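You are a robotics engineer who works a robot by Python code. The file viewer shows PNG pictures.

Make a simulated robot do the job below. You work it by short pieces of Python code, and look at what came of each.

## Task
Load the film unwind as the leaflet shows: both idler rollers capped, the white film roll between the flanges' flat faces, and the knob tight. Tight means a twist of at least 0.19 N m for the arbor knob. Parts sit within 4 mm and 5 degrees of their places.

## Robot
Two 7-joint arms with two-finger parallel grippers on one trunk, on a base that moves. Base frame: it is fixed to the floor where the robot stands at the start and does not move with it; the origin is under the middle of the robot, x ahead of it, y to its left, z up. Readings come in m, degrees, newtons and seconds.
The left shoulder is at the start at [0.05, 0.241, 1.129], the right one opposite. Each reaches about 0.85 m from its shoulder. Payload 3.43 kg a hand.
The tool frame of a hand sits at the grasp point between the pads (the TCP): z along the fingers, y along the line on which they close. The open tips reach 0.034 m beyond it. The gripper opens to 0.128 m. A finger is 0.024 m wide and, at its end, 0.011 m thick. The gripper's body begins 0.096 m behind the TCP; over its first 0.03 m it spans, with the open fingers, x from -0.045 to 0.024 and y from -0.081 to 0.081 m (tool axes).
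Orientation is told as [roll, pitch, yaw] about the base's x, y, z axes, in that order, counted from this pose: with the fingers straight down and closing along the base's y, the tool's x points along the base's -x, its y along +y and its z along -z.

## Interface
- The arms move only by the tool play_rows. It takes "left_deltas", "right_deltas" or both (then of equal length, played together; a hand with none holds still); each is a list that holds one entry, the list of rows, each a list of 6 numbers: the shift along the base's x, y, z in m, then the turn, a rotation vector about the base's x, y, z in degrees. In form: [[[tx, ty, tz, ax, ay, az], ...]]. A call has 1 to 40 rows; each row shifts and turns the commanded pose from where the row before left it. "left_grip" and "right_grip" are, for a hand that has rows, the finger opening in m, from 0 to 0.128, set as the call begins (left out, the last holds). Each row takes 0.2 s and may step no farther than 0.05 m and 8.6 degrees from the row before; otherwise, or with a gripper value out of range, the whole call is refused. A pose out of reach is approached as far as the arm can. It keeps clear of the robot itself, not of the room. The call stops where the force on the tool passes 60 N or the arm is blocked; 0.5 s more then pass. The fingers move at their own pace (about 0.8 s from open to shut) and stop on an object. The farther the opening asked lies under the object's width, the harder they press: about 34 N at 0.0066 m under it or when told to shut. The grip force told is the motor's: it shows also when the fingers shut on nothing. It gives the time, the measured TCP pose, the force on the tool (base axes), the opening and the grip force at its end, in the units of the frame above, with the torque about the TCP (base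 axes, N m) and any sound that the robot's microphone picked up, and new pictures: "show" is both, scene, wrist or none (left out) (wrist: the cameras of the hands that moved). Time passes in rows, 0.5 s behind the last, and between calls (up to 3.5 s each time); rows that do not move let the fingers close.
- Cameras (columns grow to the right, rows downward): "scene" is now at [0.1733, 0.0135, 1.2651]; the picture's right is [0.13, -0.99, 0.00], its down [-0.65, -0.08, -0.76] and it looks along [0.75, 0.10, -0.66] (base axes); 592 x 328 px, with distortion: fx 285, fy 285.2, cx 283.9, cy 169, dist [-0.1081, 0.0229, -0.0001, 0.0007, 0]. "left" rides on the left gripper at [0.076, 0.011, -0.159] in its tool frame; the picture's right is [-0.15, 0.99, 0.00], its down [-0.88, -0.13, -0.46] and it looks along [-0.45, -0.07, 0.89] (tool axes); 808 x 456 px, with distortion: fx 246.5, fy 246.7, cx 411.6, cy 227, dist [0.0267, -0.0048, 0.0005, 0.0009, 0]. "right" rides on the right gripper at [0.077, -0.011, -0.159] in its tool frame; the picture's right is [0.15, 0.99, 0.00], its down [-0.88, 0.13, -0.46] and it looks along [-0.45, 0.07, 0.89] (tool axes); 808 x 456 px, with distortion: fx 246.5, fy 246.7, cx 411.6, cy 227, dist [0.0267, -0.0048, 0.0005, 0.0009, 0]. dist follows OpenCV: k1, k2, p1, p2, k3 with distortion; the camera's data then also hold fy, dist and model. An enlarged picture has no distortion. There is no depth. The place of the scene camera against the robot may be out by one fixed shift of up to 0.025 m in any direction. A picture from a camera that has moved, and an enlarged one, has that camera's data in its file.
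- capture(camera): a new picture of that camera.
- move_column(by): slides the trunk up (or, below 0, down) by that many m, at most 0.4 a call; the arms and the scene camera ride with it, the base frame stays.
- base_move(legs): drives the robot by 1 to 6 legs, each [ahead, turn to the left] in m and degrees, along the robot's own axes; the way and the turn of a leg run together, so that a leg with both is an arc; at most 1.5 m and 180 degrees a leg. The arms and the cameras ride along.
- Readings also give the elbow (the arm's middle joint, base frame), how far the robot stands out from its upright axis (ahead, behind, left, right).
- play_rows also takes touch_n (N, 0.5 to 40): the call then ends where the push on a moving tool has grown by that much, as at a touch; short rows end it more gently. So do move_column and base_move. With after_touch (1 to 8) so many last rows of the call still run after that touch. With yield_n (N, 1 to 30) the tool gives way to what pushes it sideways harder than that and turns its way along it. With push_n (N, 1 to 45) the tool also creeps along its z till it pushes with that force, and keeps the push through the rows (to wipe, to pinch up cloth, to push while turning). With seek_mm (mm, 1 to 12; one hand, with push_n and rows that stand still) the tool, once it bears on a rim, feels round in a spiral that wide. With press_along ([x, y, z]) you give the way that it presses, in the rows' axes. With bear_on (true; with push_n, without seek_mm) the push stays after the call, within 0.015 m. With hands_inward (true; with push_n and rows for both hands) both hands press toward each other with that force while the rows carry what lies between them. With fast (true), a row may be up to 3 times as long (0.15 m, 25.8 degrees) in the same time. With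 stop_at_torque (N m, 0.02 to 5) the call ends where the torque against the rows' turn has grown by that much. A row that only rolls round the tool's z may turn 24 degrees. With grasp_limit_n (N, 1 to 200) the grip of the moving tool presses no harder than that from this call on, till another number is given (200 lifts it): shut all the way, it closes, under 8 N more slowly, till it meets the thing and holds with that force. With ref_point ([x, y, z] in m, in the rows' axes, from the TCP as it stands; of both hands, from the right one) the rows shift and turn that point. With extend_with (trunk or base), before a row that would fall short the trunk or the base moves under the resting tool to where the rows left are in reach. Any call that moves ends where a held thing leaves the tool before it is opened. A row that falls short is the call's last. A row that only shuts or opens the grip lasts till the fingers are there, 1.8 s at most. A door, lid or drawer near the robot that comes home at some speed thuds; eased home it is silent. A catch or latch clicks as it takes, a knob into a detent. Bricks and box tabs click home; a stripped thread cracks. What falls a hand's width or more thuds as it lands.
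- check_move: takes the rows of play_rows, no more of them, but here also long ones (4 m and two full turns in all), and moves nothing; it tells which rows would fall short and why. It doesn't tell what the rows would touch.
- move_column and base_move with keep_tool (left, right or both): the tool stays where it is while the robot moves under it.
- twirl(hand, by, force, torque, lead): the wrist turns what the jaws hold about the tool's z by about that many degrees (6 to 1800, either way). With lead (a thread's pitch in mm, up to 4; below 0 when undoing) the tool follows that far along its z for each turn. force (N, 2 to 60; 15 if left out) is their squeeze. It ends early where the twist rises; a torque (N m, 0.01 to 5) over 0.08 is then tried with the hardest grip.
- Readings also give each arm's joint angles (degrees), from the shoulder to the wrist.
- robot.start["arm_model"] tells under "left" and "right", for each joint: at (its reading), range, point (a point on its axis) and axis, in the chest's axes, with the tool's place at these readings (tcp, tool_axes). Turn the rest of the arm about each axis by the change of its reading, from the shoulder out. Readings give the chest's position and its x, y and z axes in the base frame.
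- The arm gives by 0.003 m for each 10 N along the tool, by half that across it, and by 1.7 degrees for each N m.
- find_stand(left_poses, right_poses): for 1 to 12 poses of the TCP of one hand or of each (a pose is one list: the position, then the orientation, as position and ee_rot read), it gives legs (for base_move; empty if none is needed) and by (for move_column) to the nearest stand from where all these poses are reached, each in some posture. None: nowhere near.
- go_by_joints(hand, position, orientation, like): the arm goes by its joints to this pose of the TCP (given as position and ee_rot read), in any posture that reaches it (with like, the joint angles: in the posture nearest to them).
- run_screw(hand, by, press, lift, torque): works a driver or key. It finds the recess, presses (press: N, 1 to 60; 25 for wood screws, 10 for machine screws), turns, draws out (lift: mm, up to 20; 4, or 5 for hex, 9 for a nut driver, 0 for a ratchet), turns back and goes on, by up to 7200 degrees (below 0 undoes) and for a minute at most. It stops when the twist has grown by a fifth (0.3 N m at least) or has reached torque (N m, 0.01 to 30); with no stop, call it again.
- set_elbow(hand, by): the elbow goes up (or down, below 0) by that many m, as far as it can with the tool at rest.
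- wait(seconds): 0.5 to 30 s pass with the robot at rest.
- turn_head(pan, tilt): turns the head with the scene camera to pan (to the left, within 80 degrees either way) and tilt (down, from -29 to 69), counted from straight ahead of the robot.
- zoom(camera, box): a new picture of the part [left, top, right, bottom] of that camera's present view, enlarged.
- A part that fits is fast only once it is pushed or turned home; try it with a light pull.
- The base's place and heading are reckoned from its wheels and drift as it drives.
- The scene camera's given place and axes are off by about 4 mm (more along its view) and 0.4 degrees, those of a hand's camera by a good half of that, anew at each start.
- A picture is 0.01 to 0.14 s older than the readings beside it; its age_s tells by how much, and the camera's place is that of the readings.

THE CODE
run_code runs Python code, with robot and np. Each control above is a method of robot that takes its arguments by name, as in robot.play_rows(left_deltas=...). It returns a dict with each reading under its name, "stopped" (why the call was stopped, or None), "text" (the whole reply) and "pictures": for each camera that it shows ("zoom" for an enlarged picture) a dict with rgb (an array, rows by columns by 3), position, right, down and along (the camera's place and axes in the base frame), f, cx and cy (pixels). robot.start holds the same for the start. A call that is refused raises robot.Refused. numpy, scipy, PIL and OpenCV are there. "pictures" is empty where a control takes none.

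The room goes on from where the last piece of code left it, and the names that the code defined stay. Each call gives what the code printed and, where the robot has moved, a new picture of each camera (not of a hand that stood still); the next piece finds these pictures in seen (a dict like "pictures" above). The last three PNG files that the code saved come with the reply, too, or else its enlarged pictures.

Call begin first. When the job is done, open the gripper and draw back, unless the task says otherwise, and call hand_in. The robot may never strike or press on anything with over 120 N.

Request:
begin()

```text
The code runs in /workdir/runs/start0.
clock: 0.0
left_position: [0.4097, 0.1614, 1.1463]
left_ee_rot: [0.1, -0.1, 0.1]
left_wrist_force: [0.4, -0.9, 0.0]
left_ft_torque: [-0.01, -0.02, 0.01]
left_gripper_width: 0.1281
left_grip_force: 0.1
left_joint angles: [115.3, 34.6, -76.4, 93.4, -65.3, 115.2, -112.9]
left_elbow: [0.2893, 0.4028, 1.2462]
right_position: [0.4009, -0.2757, 1.1168]
right_ee_rot: [0.0, 0.1, -0.1]
right_wrist_force: [-1.1, -0.6, 0.4]
right_ft_torque: [-0.01, -0.02, 0.01]
right_gripper_width: 0.128
right_grip_force: 0.0
right_joint angles: [-23.8, 135.6, 43.3, 101.4, -48.0, 90.8, -141.7]
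right_elbow: [0.1566, -0.45, 1.3342]
trunk travel left (down, up): [-0.3, 0.101]
robot x, y, heading: [-0.0007, -0.0009, -0.1]
stands out: [0.455, 0.28, 0.469, 0.523]
chest position: [-0.0, 0.0005, 1.1292]
chest axes: [[1.0, 0.0, 0.0], [0.0, 1.0, 0.0], [0.0, 0.0, 1.0]]
head pan, tilt: [7.4, 40.9]
at 0 s; pictures: scene, right, left
```

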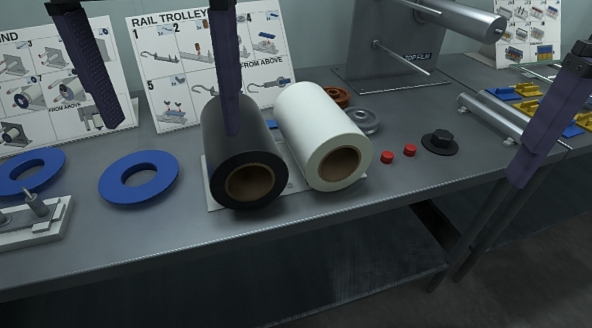

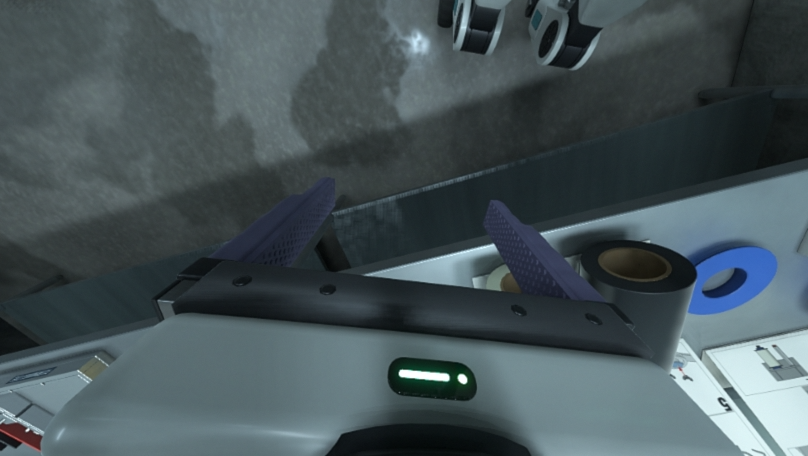

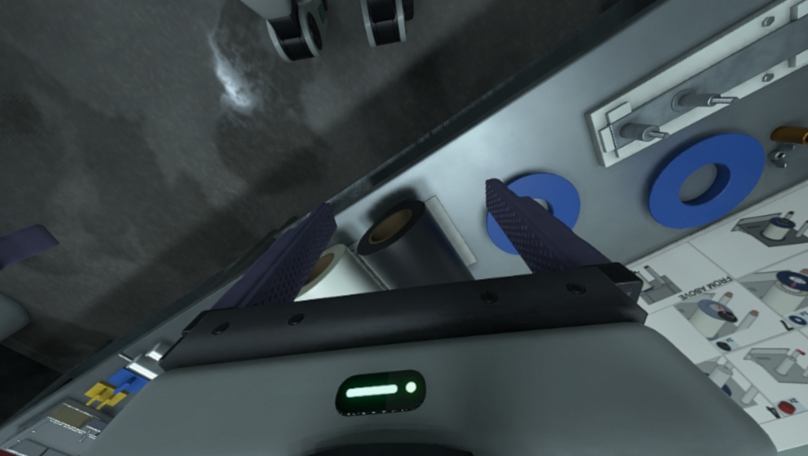

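```python
import numpy as np, json
from PIL import Image
print(robot.start.keys())
print(robot.start['text'])
print(robot.start['arm_model'])
for k,v in robot.start['pictures'].items():
    print(k,{a:b for a,b in v.items() if a!='rgb'})
def save(p,name,scale=1):
    im=Image.fromarray(np.asarray(p['rgb']).astype('uint8'))
    if scale!=1: im=im.resize((int(im.width*scale),int(im.height*scale)),Image.LANCZOS)
    im.save(name)
r=robot.turn_head(pan=35,tilt=25)
save(r['pictures']['scene'],'a.png',2)
r=robot.turn_head(pan=-25,tilt=25)
save(r['pictures']['scene'],'b.png',2)
print(r['text'])
```

```text
dict_keys(['stopped', 'text', 'clock', 'left_position', 'left_ee_rot', 'left_wrist_force', 'left_ft_torque', 'left_gripper_width', 'left_grip_force', 'left_joint angles', 'left_elbow', 'right_position', 'right_ee_rot', 'right_wrist_force', 'right_ft_torque', 'right_gripper_width', 'right_grip_force', 'right_joint angles', 'right_elbow', 'trunk travel left (down, up)', 'robot x, y, heading', 'stands out', 'chest position', 'chest axes', 'head pan, tilt', 'pictures', 'arm_model'])
clock: 0.0
left_position: [0.4097, 0.1614, 1.1463]
left_ee_rot: [0.1, -0.1, 0.1]
left_wrist_force: [0.4, -0.9, 0.0]
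left_ft_torque: [-0.01, -0.02, 0.01]
left_gripper_width: 0.1281
left_grip_force: 0.1
left_joint angles: [115.3, 34.6, -76.4, 93.4, -65.3, 115.2, -112.9]
left_elbow: [0.2893, 0.4028, 1.2462]
right_position: [0.4009, -0.2757, 1.1168]
right_ee_rot: [0.0, 0.1, -0.1]
right_wrist_force: [-1.1, -0.6, 0.4]
right_ft_torque: [-0.01, -0.02, 0.01]
right_gripper_width: 0.128
right_grip_force: 0.0
right_joint angles: [-23.8, 135.6, 43.3, 101.4, -48.0, 90.8, -141.7]
right_elbow: [0.1566, -0.45, 1.3342]
trunk travel left (down, up): [-0.3, 0.101]
robot x, y, heading: [-0.0007, -0.0009, -0.1]
stands out: [0.455, 0.28, 0.469, 0.523]
chest position: [-0.0, 0.0005, 1.1292]
chest axes: [[1.0, 0.0, 0.0], [0.0, 1.0, 0.0], [0.0, 0.0, 1.0]]
head pan, tilt: [7.4, 40.9]
{'left': {'at': [115.3, 34.56, -76.44, 93.45, -65.28, 115.16, -112.89], 'range': [[-66.0, 170.0], [-23.0, 147.0], [-147.0, 147.0], [2.0, 144.0], [-164.0, 164.0], [-115.0, 115.0], [-172.0, 172.0]], 'point': [[0.05, 0.1767, 0.0], [0.05, 0.2411, 0.0], [0.1192, 0.2939, 0.0327], [0.2888, 0.401, 0.1181], [0.338, 0.3314, 0.1665], [0.41, 0.1614, 0.2533], [0.41, 0.1614, 0.1983]], 'axis': [[0.0, -1.0, 0.0], [-0.4274, 0.0, 0.9041], [-0.7445, -0.5673, -0.352], [0.5357, -0.1931, -0.822], [-0.3529, 0.8332, -0.4257], [0.9209, 0.3899, -0.0002], [0.0, 0.0006, 1.0]], 'slides': [False, False, False, False, False, False, False], 'tcp': [0.41, 0.1613, 0.0173], 'tool_axes': [[-1.0, -0.001, 0.0], [-0.001, 1.0, -0.0006], [0.0, -0.0006, -1.0]]}, 'right': {'at': [-23.75, 135.56, 43.33, 101.38, -47.98, 90.83, -141.72], 'range': [[-66.0, 170.0], [-23.0, 147.0], [-147.0, 147.0], [2.0, 144.0], [-164.0, 164.0], [-115.0, 115.0], [-172.0, 172.0]], 'point': [[0.05, -0.1768, 0.0], [0.05, -0.2412, 0.0], [0.0767, -0.3063, 0.0608], [0.1563, -0.4484, 0.2055], [0.2408, -0.4008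, 0.2203], [0.4011, -0.2747, 0.2234], [0.4011, -0.2747, 0.1684]], 'axis': [[0.0, -1.0, 0.0], [-0.9153, 0.0, 0.4028], [0.2876, -0.7002, 0.6535], [-0.4229, 0.5194, 0.7426], [0.7857, 0.6184, 0.015], [-0.6184, 0.7858, -0.0004], [0.0006, 0.0, -1.0]], 'slides': [False, False, False, False, False, False, False], 'tcp': [0.4012, -0.2747, -0.0126], 'tool_axes': [[-1.0, 0.0014, -0.0006], [0.0014, 1.0, 0.0], [0.0006, 0.0, -1.0]]}}
scene {'position': array([0.1733, 0.0135, 1.2651]), 'right': array([ 0.1294, -0.9916,  0.    ]), 'down': array([-0.6496, -0.0848, -0.7555]), 'along': array([ 0.7492,  0.0978, -0.6551]), 'f': 285.0, 'cx': 283.9, 'cy': 169.0, 'fy': 285.2, 'dist': array([-1.081e-01,  2.290e-02, -1.000e-04,  7.000e-04,  0.000e+00]), 'model': 'radial', 'age_s': 0.107}
right {'position': array([ 0.3239, -0.2853,  1.2743]), 'right': array([-1.457e-01,  9.893e-01, -1.000e-04]), 'down': array([0.8808, 0.1298, 0.4554]), 'along': array([ 0.4506,  0.0662, -0.8903]), 'f': 246.5, 'cx': 411.6, 'cy': 227.0, 'fy': 246.7, 'dist': array([ 0.0267, -0.0048,  0.0005,  0.0009,  0.    ]), 'model': 'radial', 'age_s': 0.123}
left {'position': array([0.3331, 0.173 , 1.3063]), 'right': array([ 0.1452,  0.9894, -0.0014]), 'down': array([ 0.8811, -0.1286,  0.4552]), 'along': array([ 0.4502, -0.0673, -0.8904]), 'f': 246.5, 'cx': 411.6, 'cy': 227.0, 'fy': 246.7, 'dist': array([ 0.0267, -0.0048,  0.0005,  0.0009,  0.    ]), 'model': 'radial', 'age_s': 0.101}
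clock: 3.0
left_position: [0.4097, 0.1614, 1.1463]
left_ee_rot: [0.1, -0.1, 0.1]
left_wrist_force: [-0.4, 0.5, -0.2]
left_ft_torque: [0.01, 0.03, -0.03]
left_gripper_width: 0.1281
left_grip_force: 0.0
left_joint angles: [115.3, 34.6, -76.4, 93.4, -65.3, 115.2, -112.9]
left_elbow: [0.2893, 0.4028, 1.2462]
right_position: [0.4009, -0.2757, 1.1168]
right_ee_rot: [0.0, 0.1, -0.1]
right_wrist_force: [-0.7, 0.4, -1.1]
right_ft_torque: [0.01, -0.03, 0.0]
right_gripper_width: 0.128
right_grip_force: 0.0
right_joint angles: [-23.8, 135.6, 43.3, 101.4, -48.0, 90.8, -141.7]
right_elbow: [0.1566, -0.45, 1.3342]
trunk travel left (down, up): [-0.3, 0.101]
robot x, y, heading: [-0.0007, -0.0009, -0.1]
stands out: [0.455, 0.28, 0.469, 0.523]
chest position: [-0.0, 0.0005, 1.1291]
chest axes: [[1.0, 0.0, 0.0], [0.0, 1.0, 0.0], [0.0, 0.0, 1.0]]
head pan, tilt: [-24.9, 24.9]
at 3 s; pictures: scene, a.png, b.png
```

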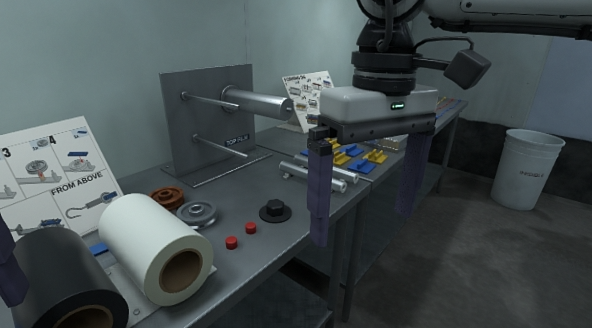

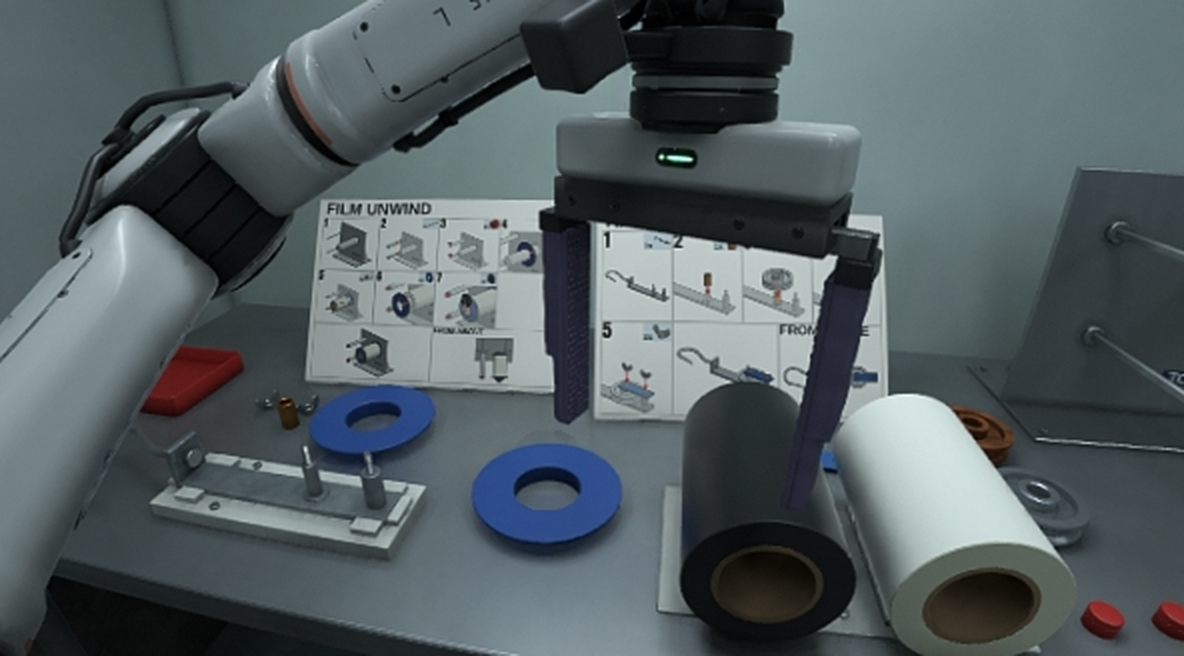

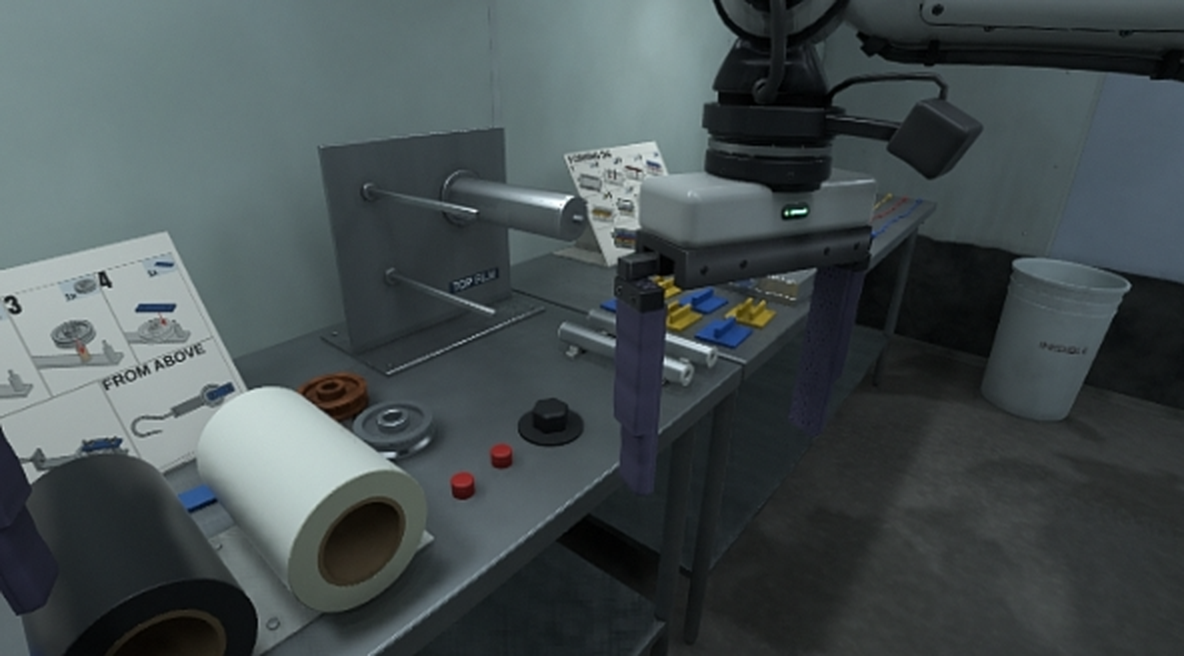

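```python
r=robot.turn_head(pan=40,tilt=22)
save(r['pictures']['scene'],'a.png',2)
z=robot.zoom(camera='scene',box=[160,100,330,215])
print({a:b for a,b in z['pictures']['zoom'].items() if a!='rgb'}, z['pictures']['zoom']['rgb'].shape)
save(z['pictures']['zoom'],'b.png',1)
```

```text
{'position': array([0.1597, 0.0753, 1.3019]), 'right': array([ 0.643 , -0.7659,  0.    ]), 'down': array([-0.2878, -0.2416, -0.9267]), 'along': array([ 0.7098,  0.5958, -0.3758]), 'f': 792.4, 'cx': 408.4, 'cy': 197.0, 'age_s': 0.114} (328, 592, 3)
at 5 s; pictures: scene, a.png, b.png
```

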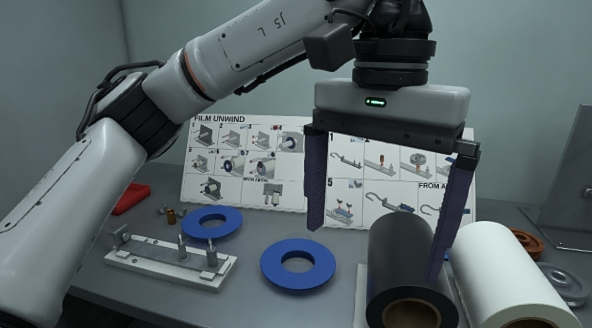

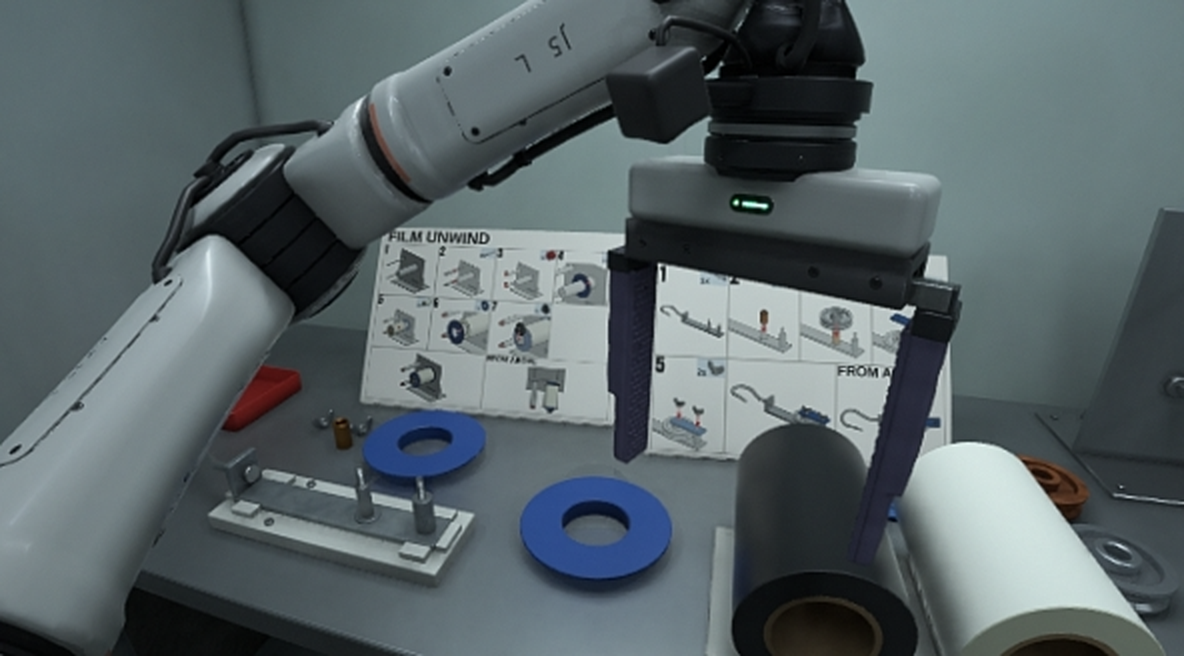

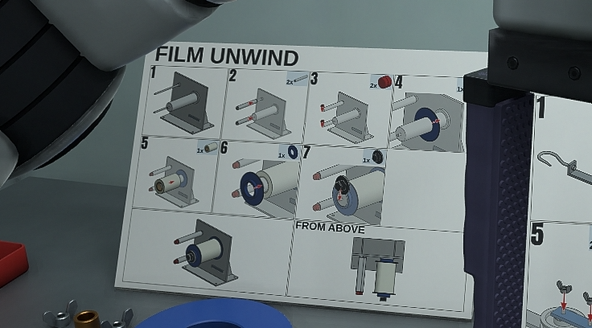

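```python
def zoom(cam,box,name=None,scale=2):
    z=robot.zoom(camera=cam,box=box)['pictures']['zoom']
    if name: save(z,name,scale)
    return z
ims=[]
for box in [[186,118,250,153],[244,118,308,153],[182,146,246,181],[236,146,300,181],[182,172,246,207],[240,174,304,209]]:
    z=zoom('scene',box); ims.append(z['rgb'])
def sv(arr,name,scale=1):
    save({'rgb':arr},name,scale)
sv(np.vstack(ims[0:2]),'a.png',2)
sv(np.vstack(ims[2:4]),'b.png',2)
sv(np.vstack(ims[4:6]),'c.png',2)
```

```text
at 5 s; pictures: a.png, b.png, c.png
```

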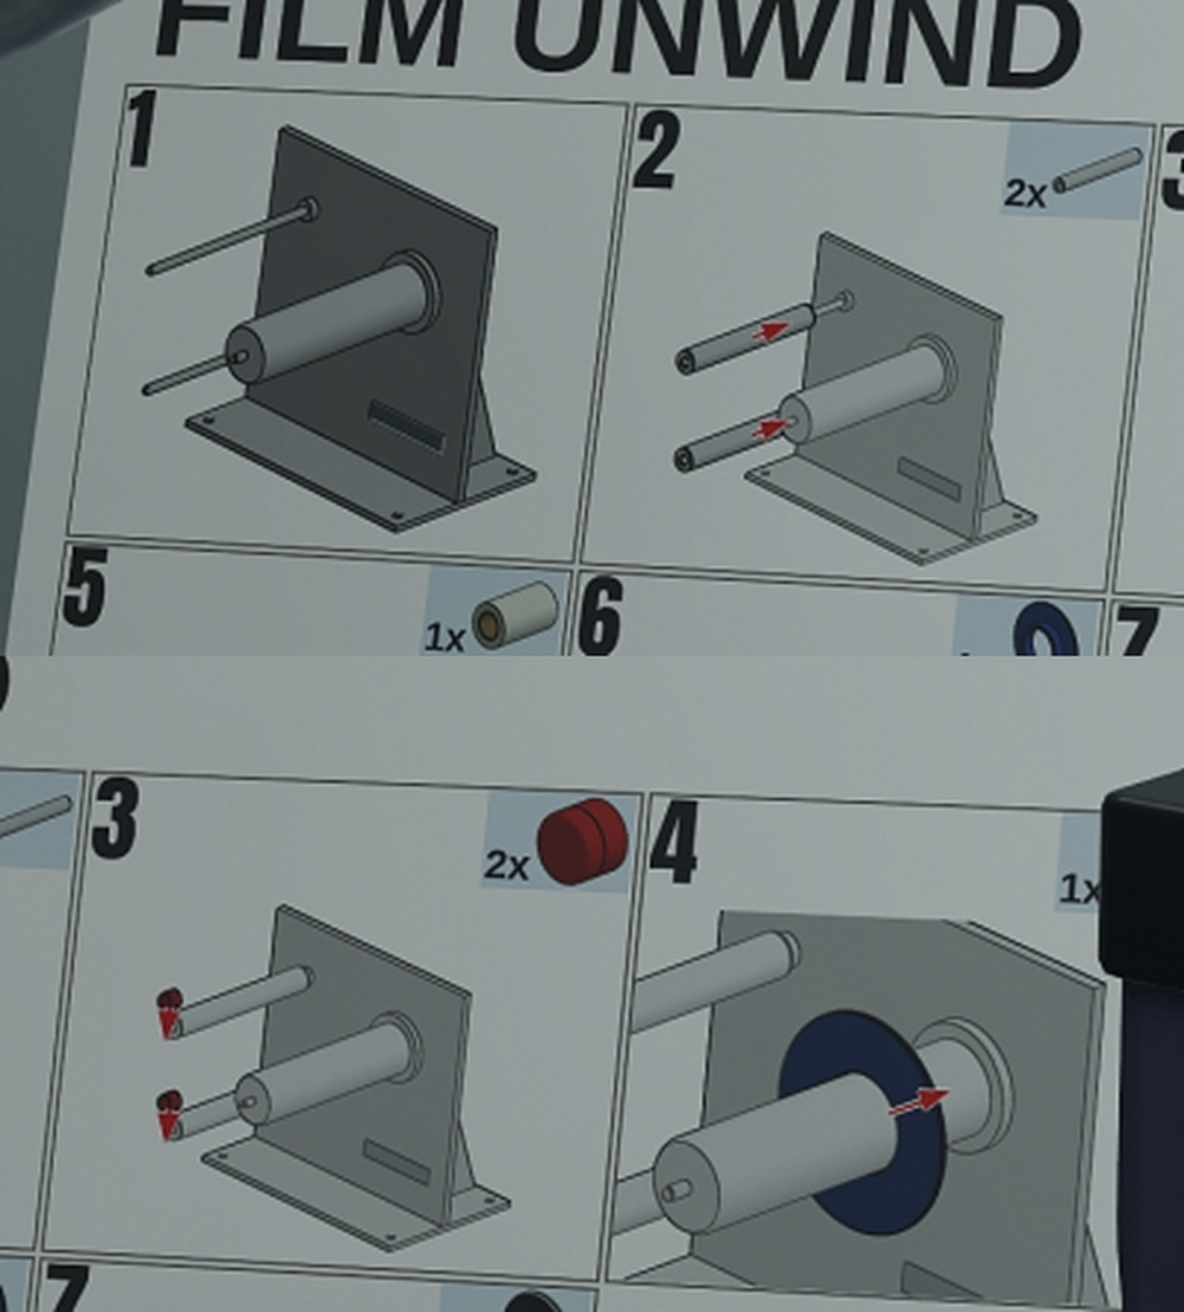

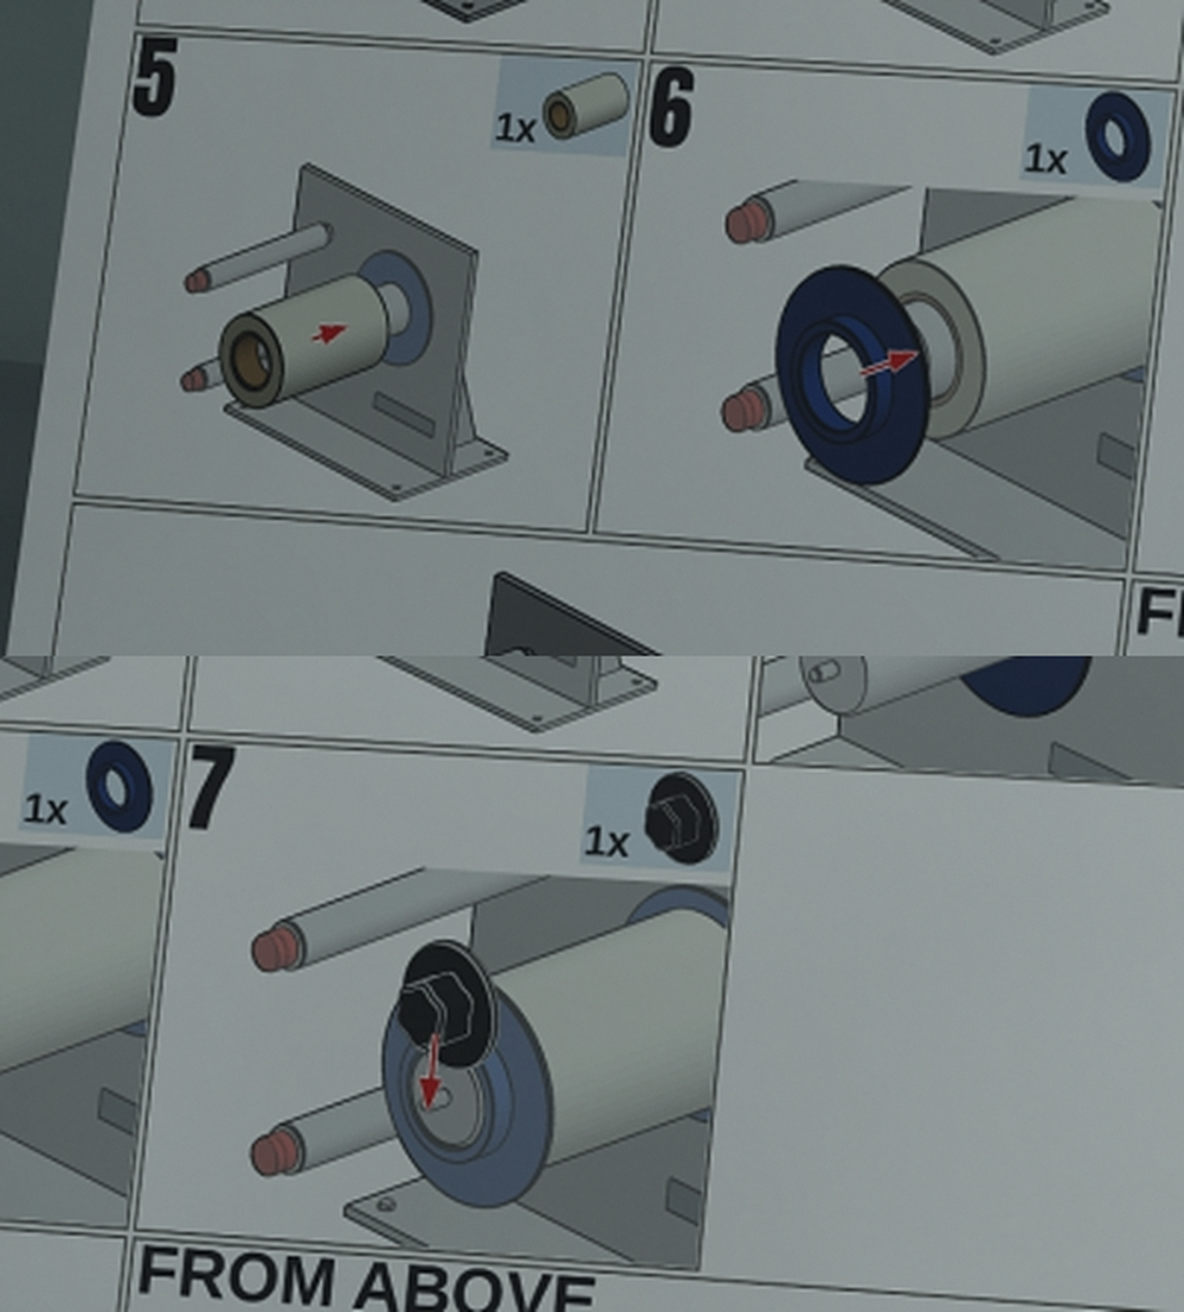

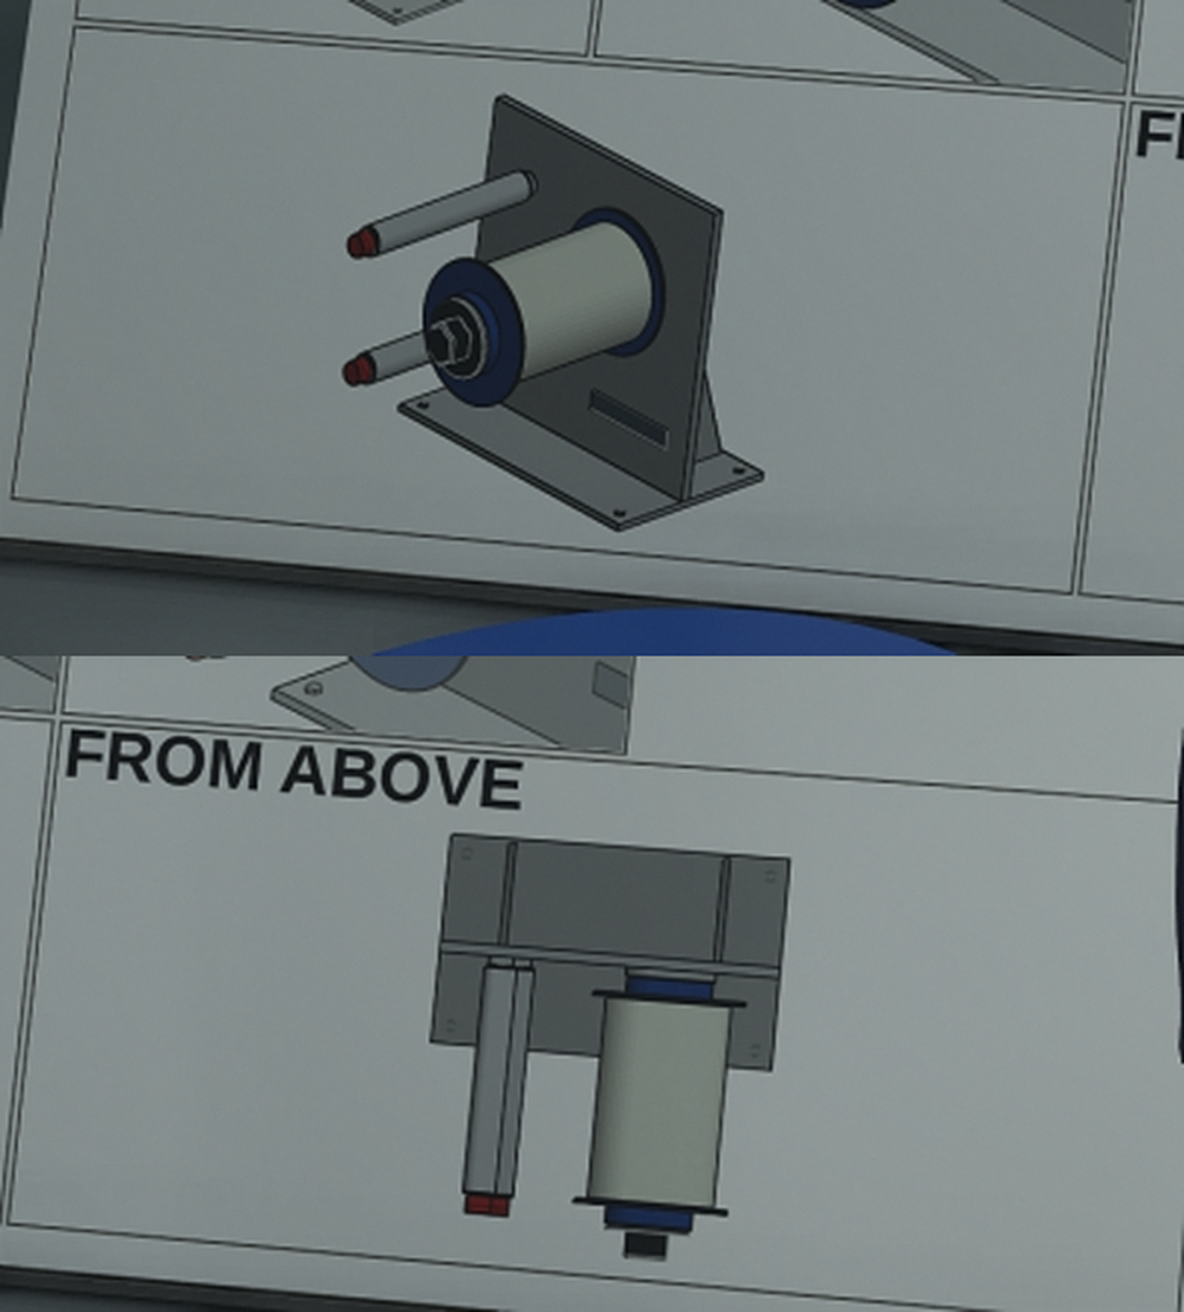

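```python
S={}
S['p40']=robot.capture(camera='scene')['pictures']['scene']
z1=zoom('scene',[160,190,260,250]); z2=zoom('scene',[245,230,355,300])
sv(np.vstack([z1['rgb'],z2['rgb']]),'a.png',2)
r=robot.turn_head(pan=-15,tilt=28)
S['m15']=r['pictures']['scene']
save(r['pictures']['scene'],'b.png',2)
```

```text
at 6 s; pictures: scene, a.png, b.png
```

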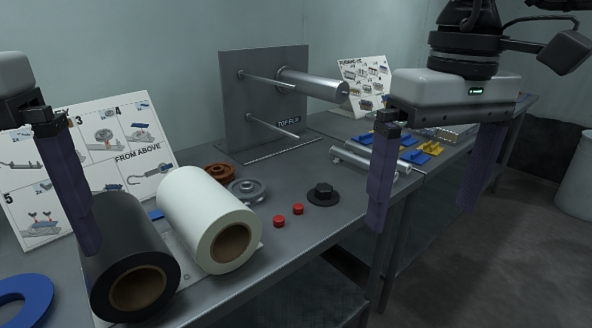

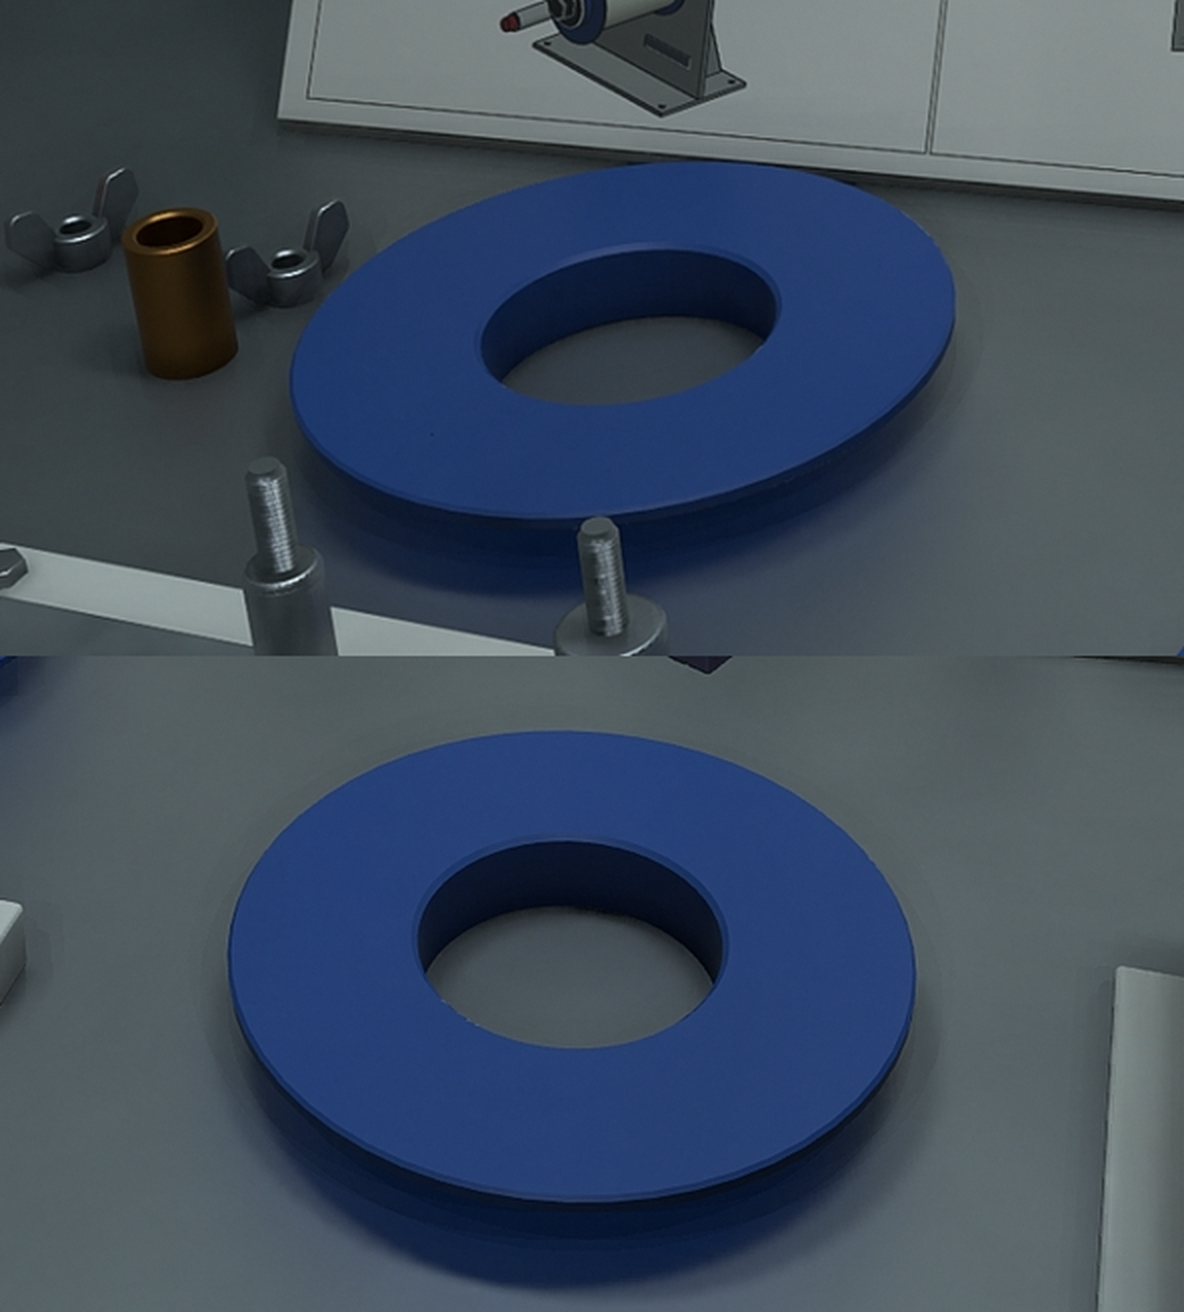

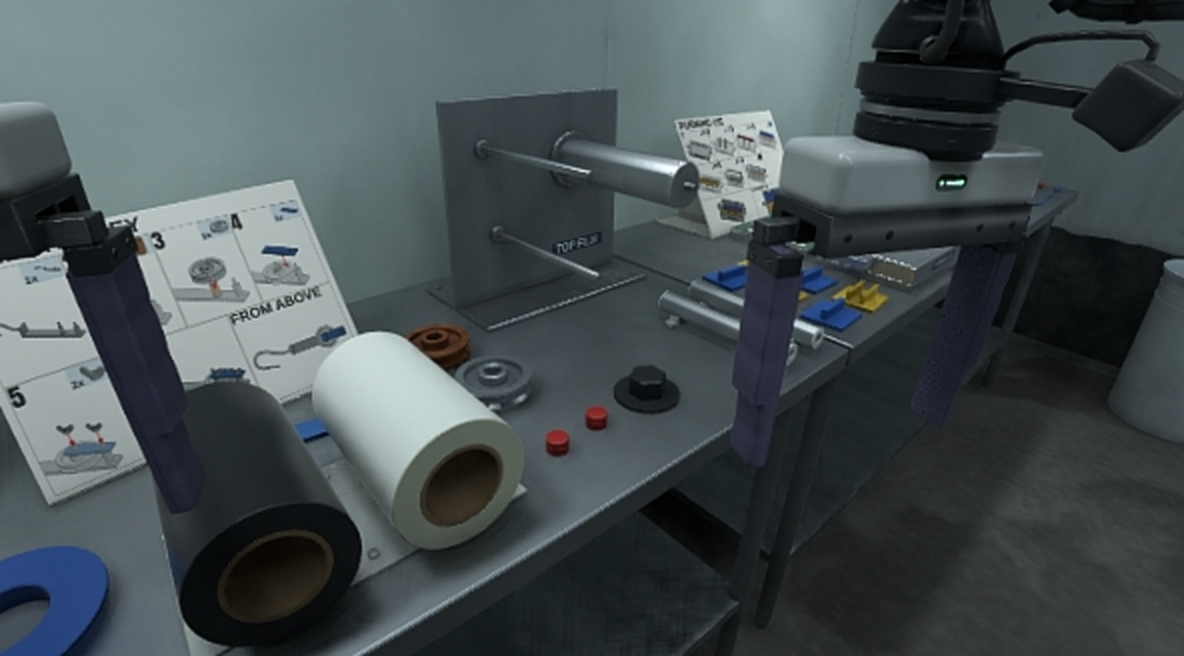

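```python
Z={}
Z['m15_stand']=zoom('scene',[205,35,365,170]); 
Z['m15_stand2']=zoom('scene',[225,55,355,127])
Z['m15_caps']=zoom('scene',[255,175,355,235])
Z['m15_rollers']=zoom('scene',[320,130,425,188])
Z['m15_roll']=zoom('scene',[140,160,280,280])
sv(np.vstack([Z['m15_stand']['rgb'],Z['m15_stand2']['rgb']]),'a.png',2)
sv(np.vstack([Z['m15_caps']['rgb'],Z['m15_rollers']['rgb']]),'b.png',2)
save(Z['m15_roll'],'c.png',2)
```

```text
at 6 s; pictures: a.png, b.png, c.png
```

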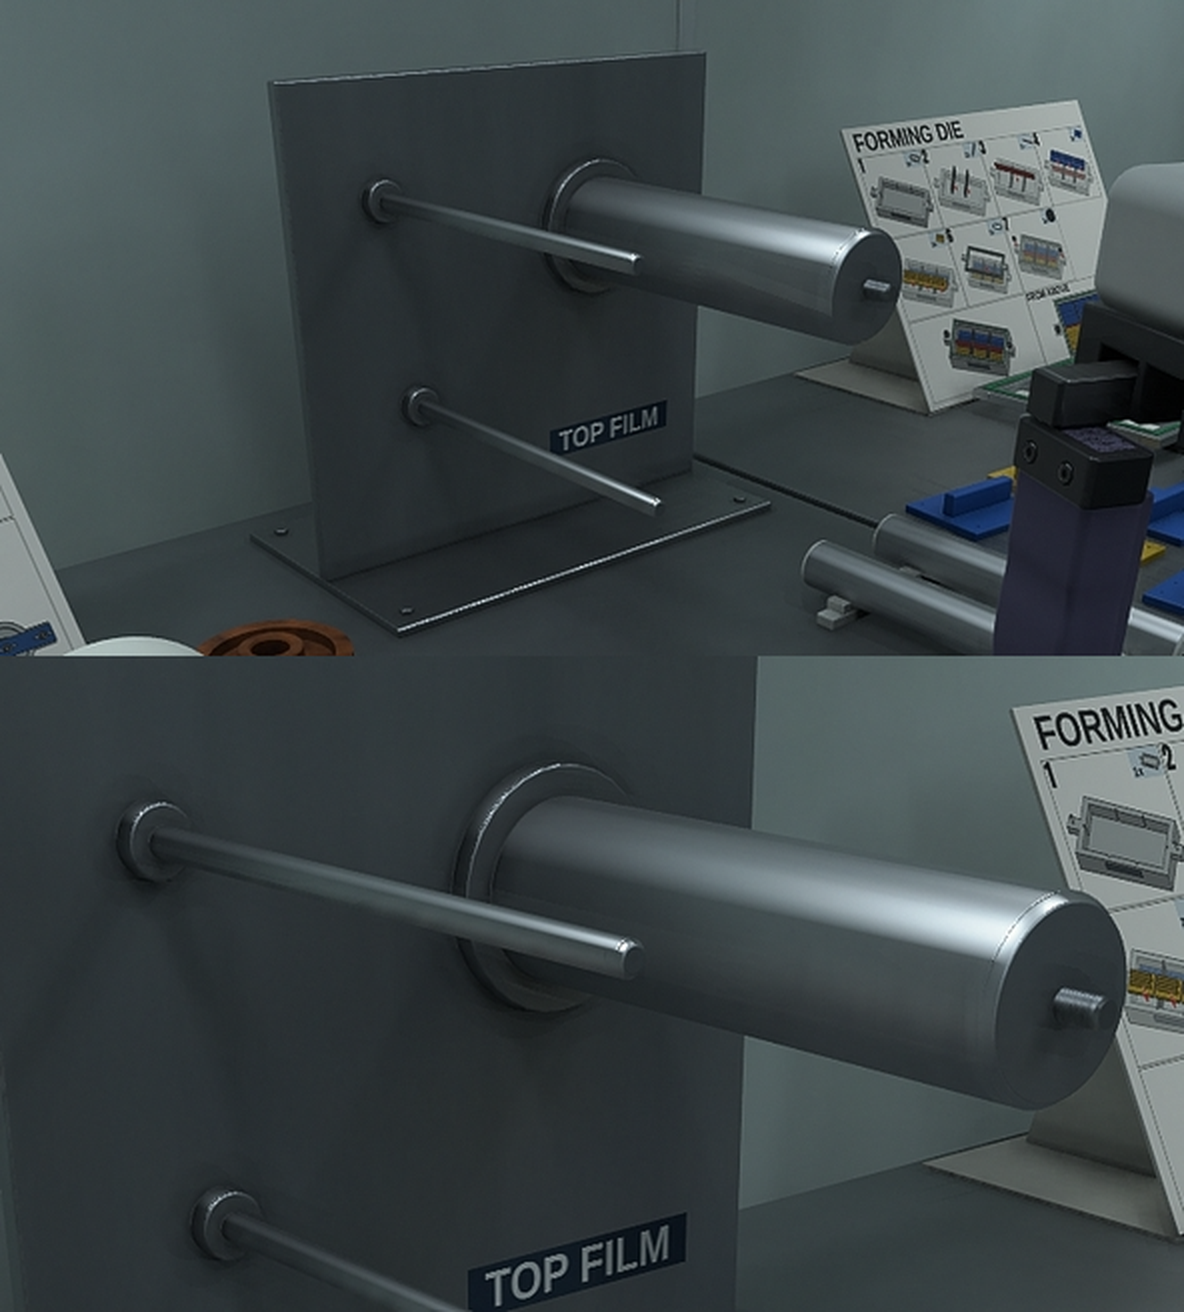

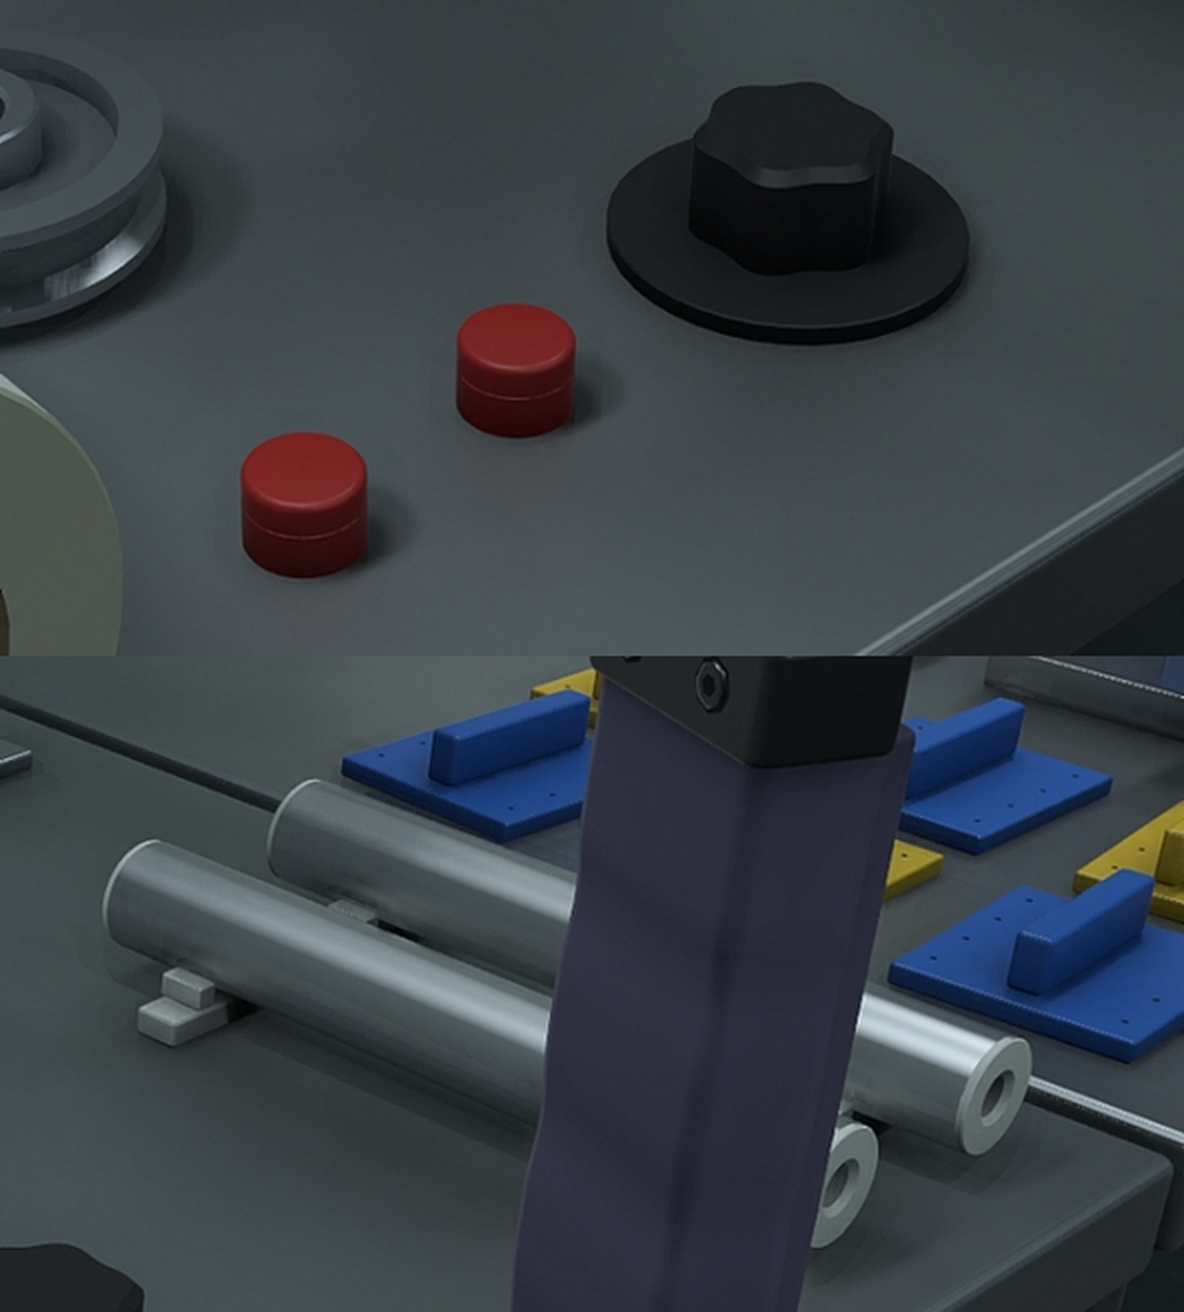

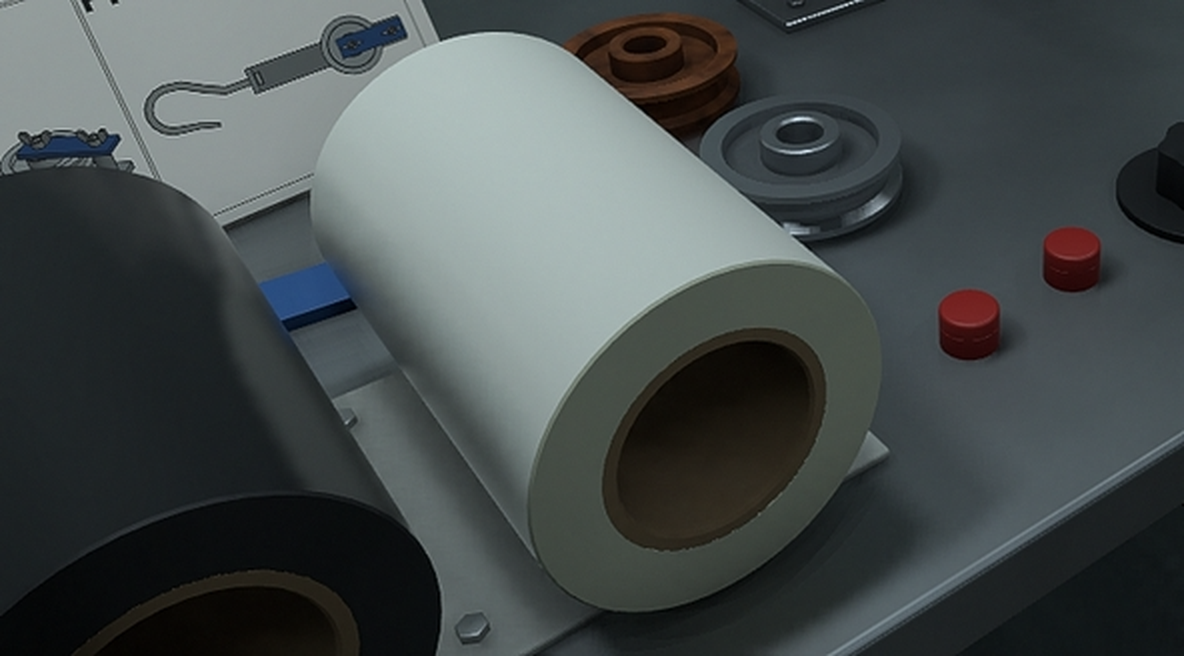

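```python
import cv2
from scipy.spatial.transform import Rotation as Rot
from scipy.optimize import least_squares
np.set_printoptions(precision=4,suppress=True,linewidth=150)
R0=np.diag([-1.,1,-1])
def e2R(e): return Rot.from_euler('xyz',e,degrees=True).as_matrix()@R0
def R2e(R): return Rot.from_matrix(R@R0.T).as_euler('xyz',degrees=True)
def camK(p): return np.array([[p['f'],0,p['cx']],[0,p.get('fy',p['f']),p['cy']],[0,0,1.]])
def camR(p):
    M=np.array([p['right'],p['down'],p['along']]).T
    u,s,vt=np.linalg.svd(M); return u@vt
def ray(p,uv):
    d=p.get('dist',None)
    if d is None: n=np.array([(uv[0]-p['cx'])/p['f'],(uv[1]-p['cy'])/p.get('fy',p['f'])])
    else: n=cv2.undistortPointsIter(np.array([[uv]],float),camK(p),np.array(d,float),None,None,(3,50,1e-9))[0,0]
    v=camR(p)@np.array([n[0],n[1],1.]); return np.array(p['position'],float),v/np.linalg.norm(v)
def proj(p,X):
    X=np.atleast_2d(X); c=(X-np.array(p['position']))@camR(p)
    d=p.get('dist',None); d=np.zeros(5) if d is None else np.array(d,float)
    o=cv2.projectPoints(c.reshape(-1,1,3),np.zeros(3),np.zeros(3),camK(p),d)[0].reshape(-1,2)
    return o if len(o)>1 else o[0]
def onz(p,uv,z):
    o,v=ray(p,uv); return o+v*(z-o[2])/v[2]
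def tri(*obs):
    A=np.zeros((3,3));b=np.zeros(3);rs=[]
    for p,uv in obs:
        o,v=ray(p,uv);M=np.eye(3)-np.outer(v,v);A+=M;b+=M@o;rs.append((o,M))
    X=np.linalg.solve(A,b); return X,[round(float(np.linalg.norm(M@(X-o))),4) for o,M in rs]
P0=robot.start['pictures']
save(P0['left'],'a.png',2); save(P0['scene'],'b.png',2)
print(tri((P0['left'],(703,183)),(S['p40'],(212,221))))
print(tri((P0['left'],(390,227)),(P0['scene'],(250,184)),(P0['right'],(633,263))))
print(tri((P0['left'],(605,166)),(P0['scene'],(65,232))))
```

```text
(array([0.5328, 0.6416, 0.8881]), [0.0007, 0.0007])
(array([0.5117, 0.1118, 0.9325]), [0.0055, 0.0042, 0.002])
(array([0.5461, 0.6599, 0.6513]), [0.0182, 0.0182])
at 6 s; pictures: a.png, b.png
```

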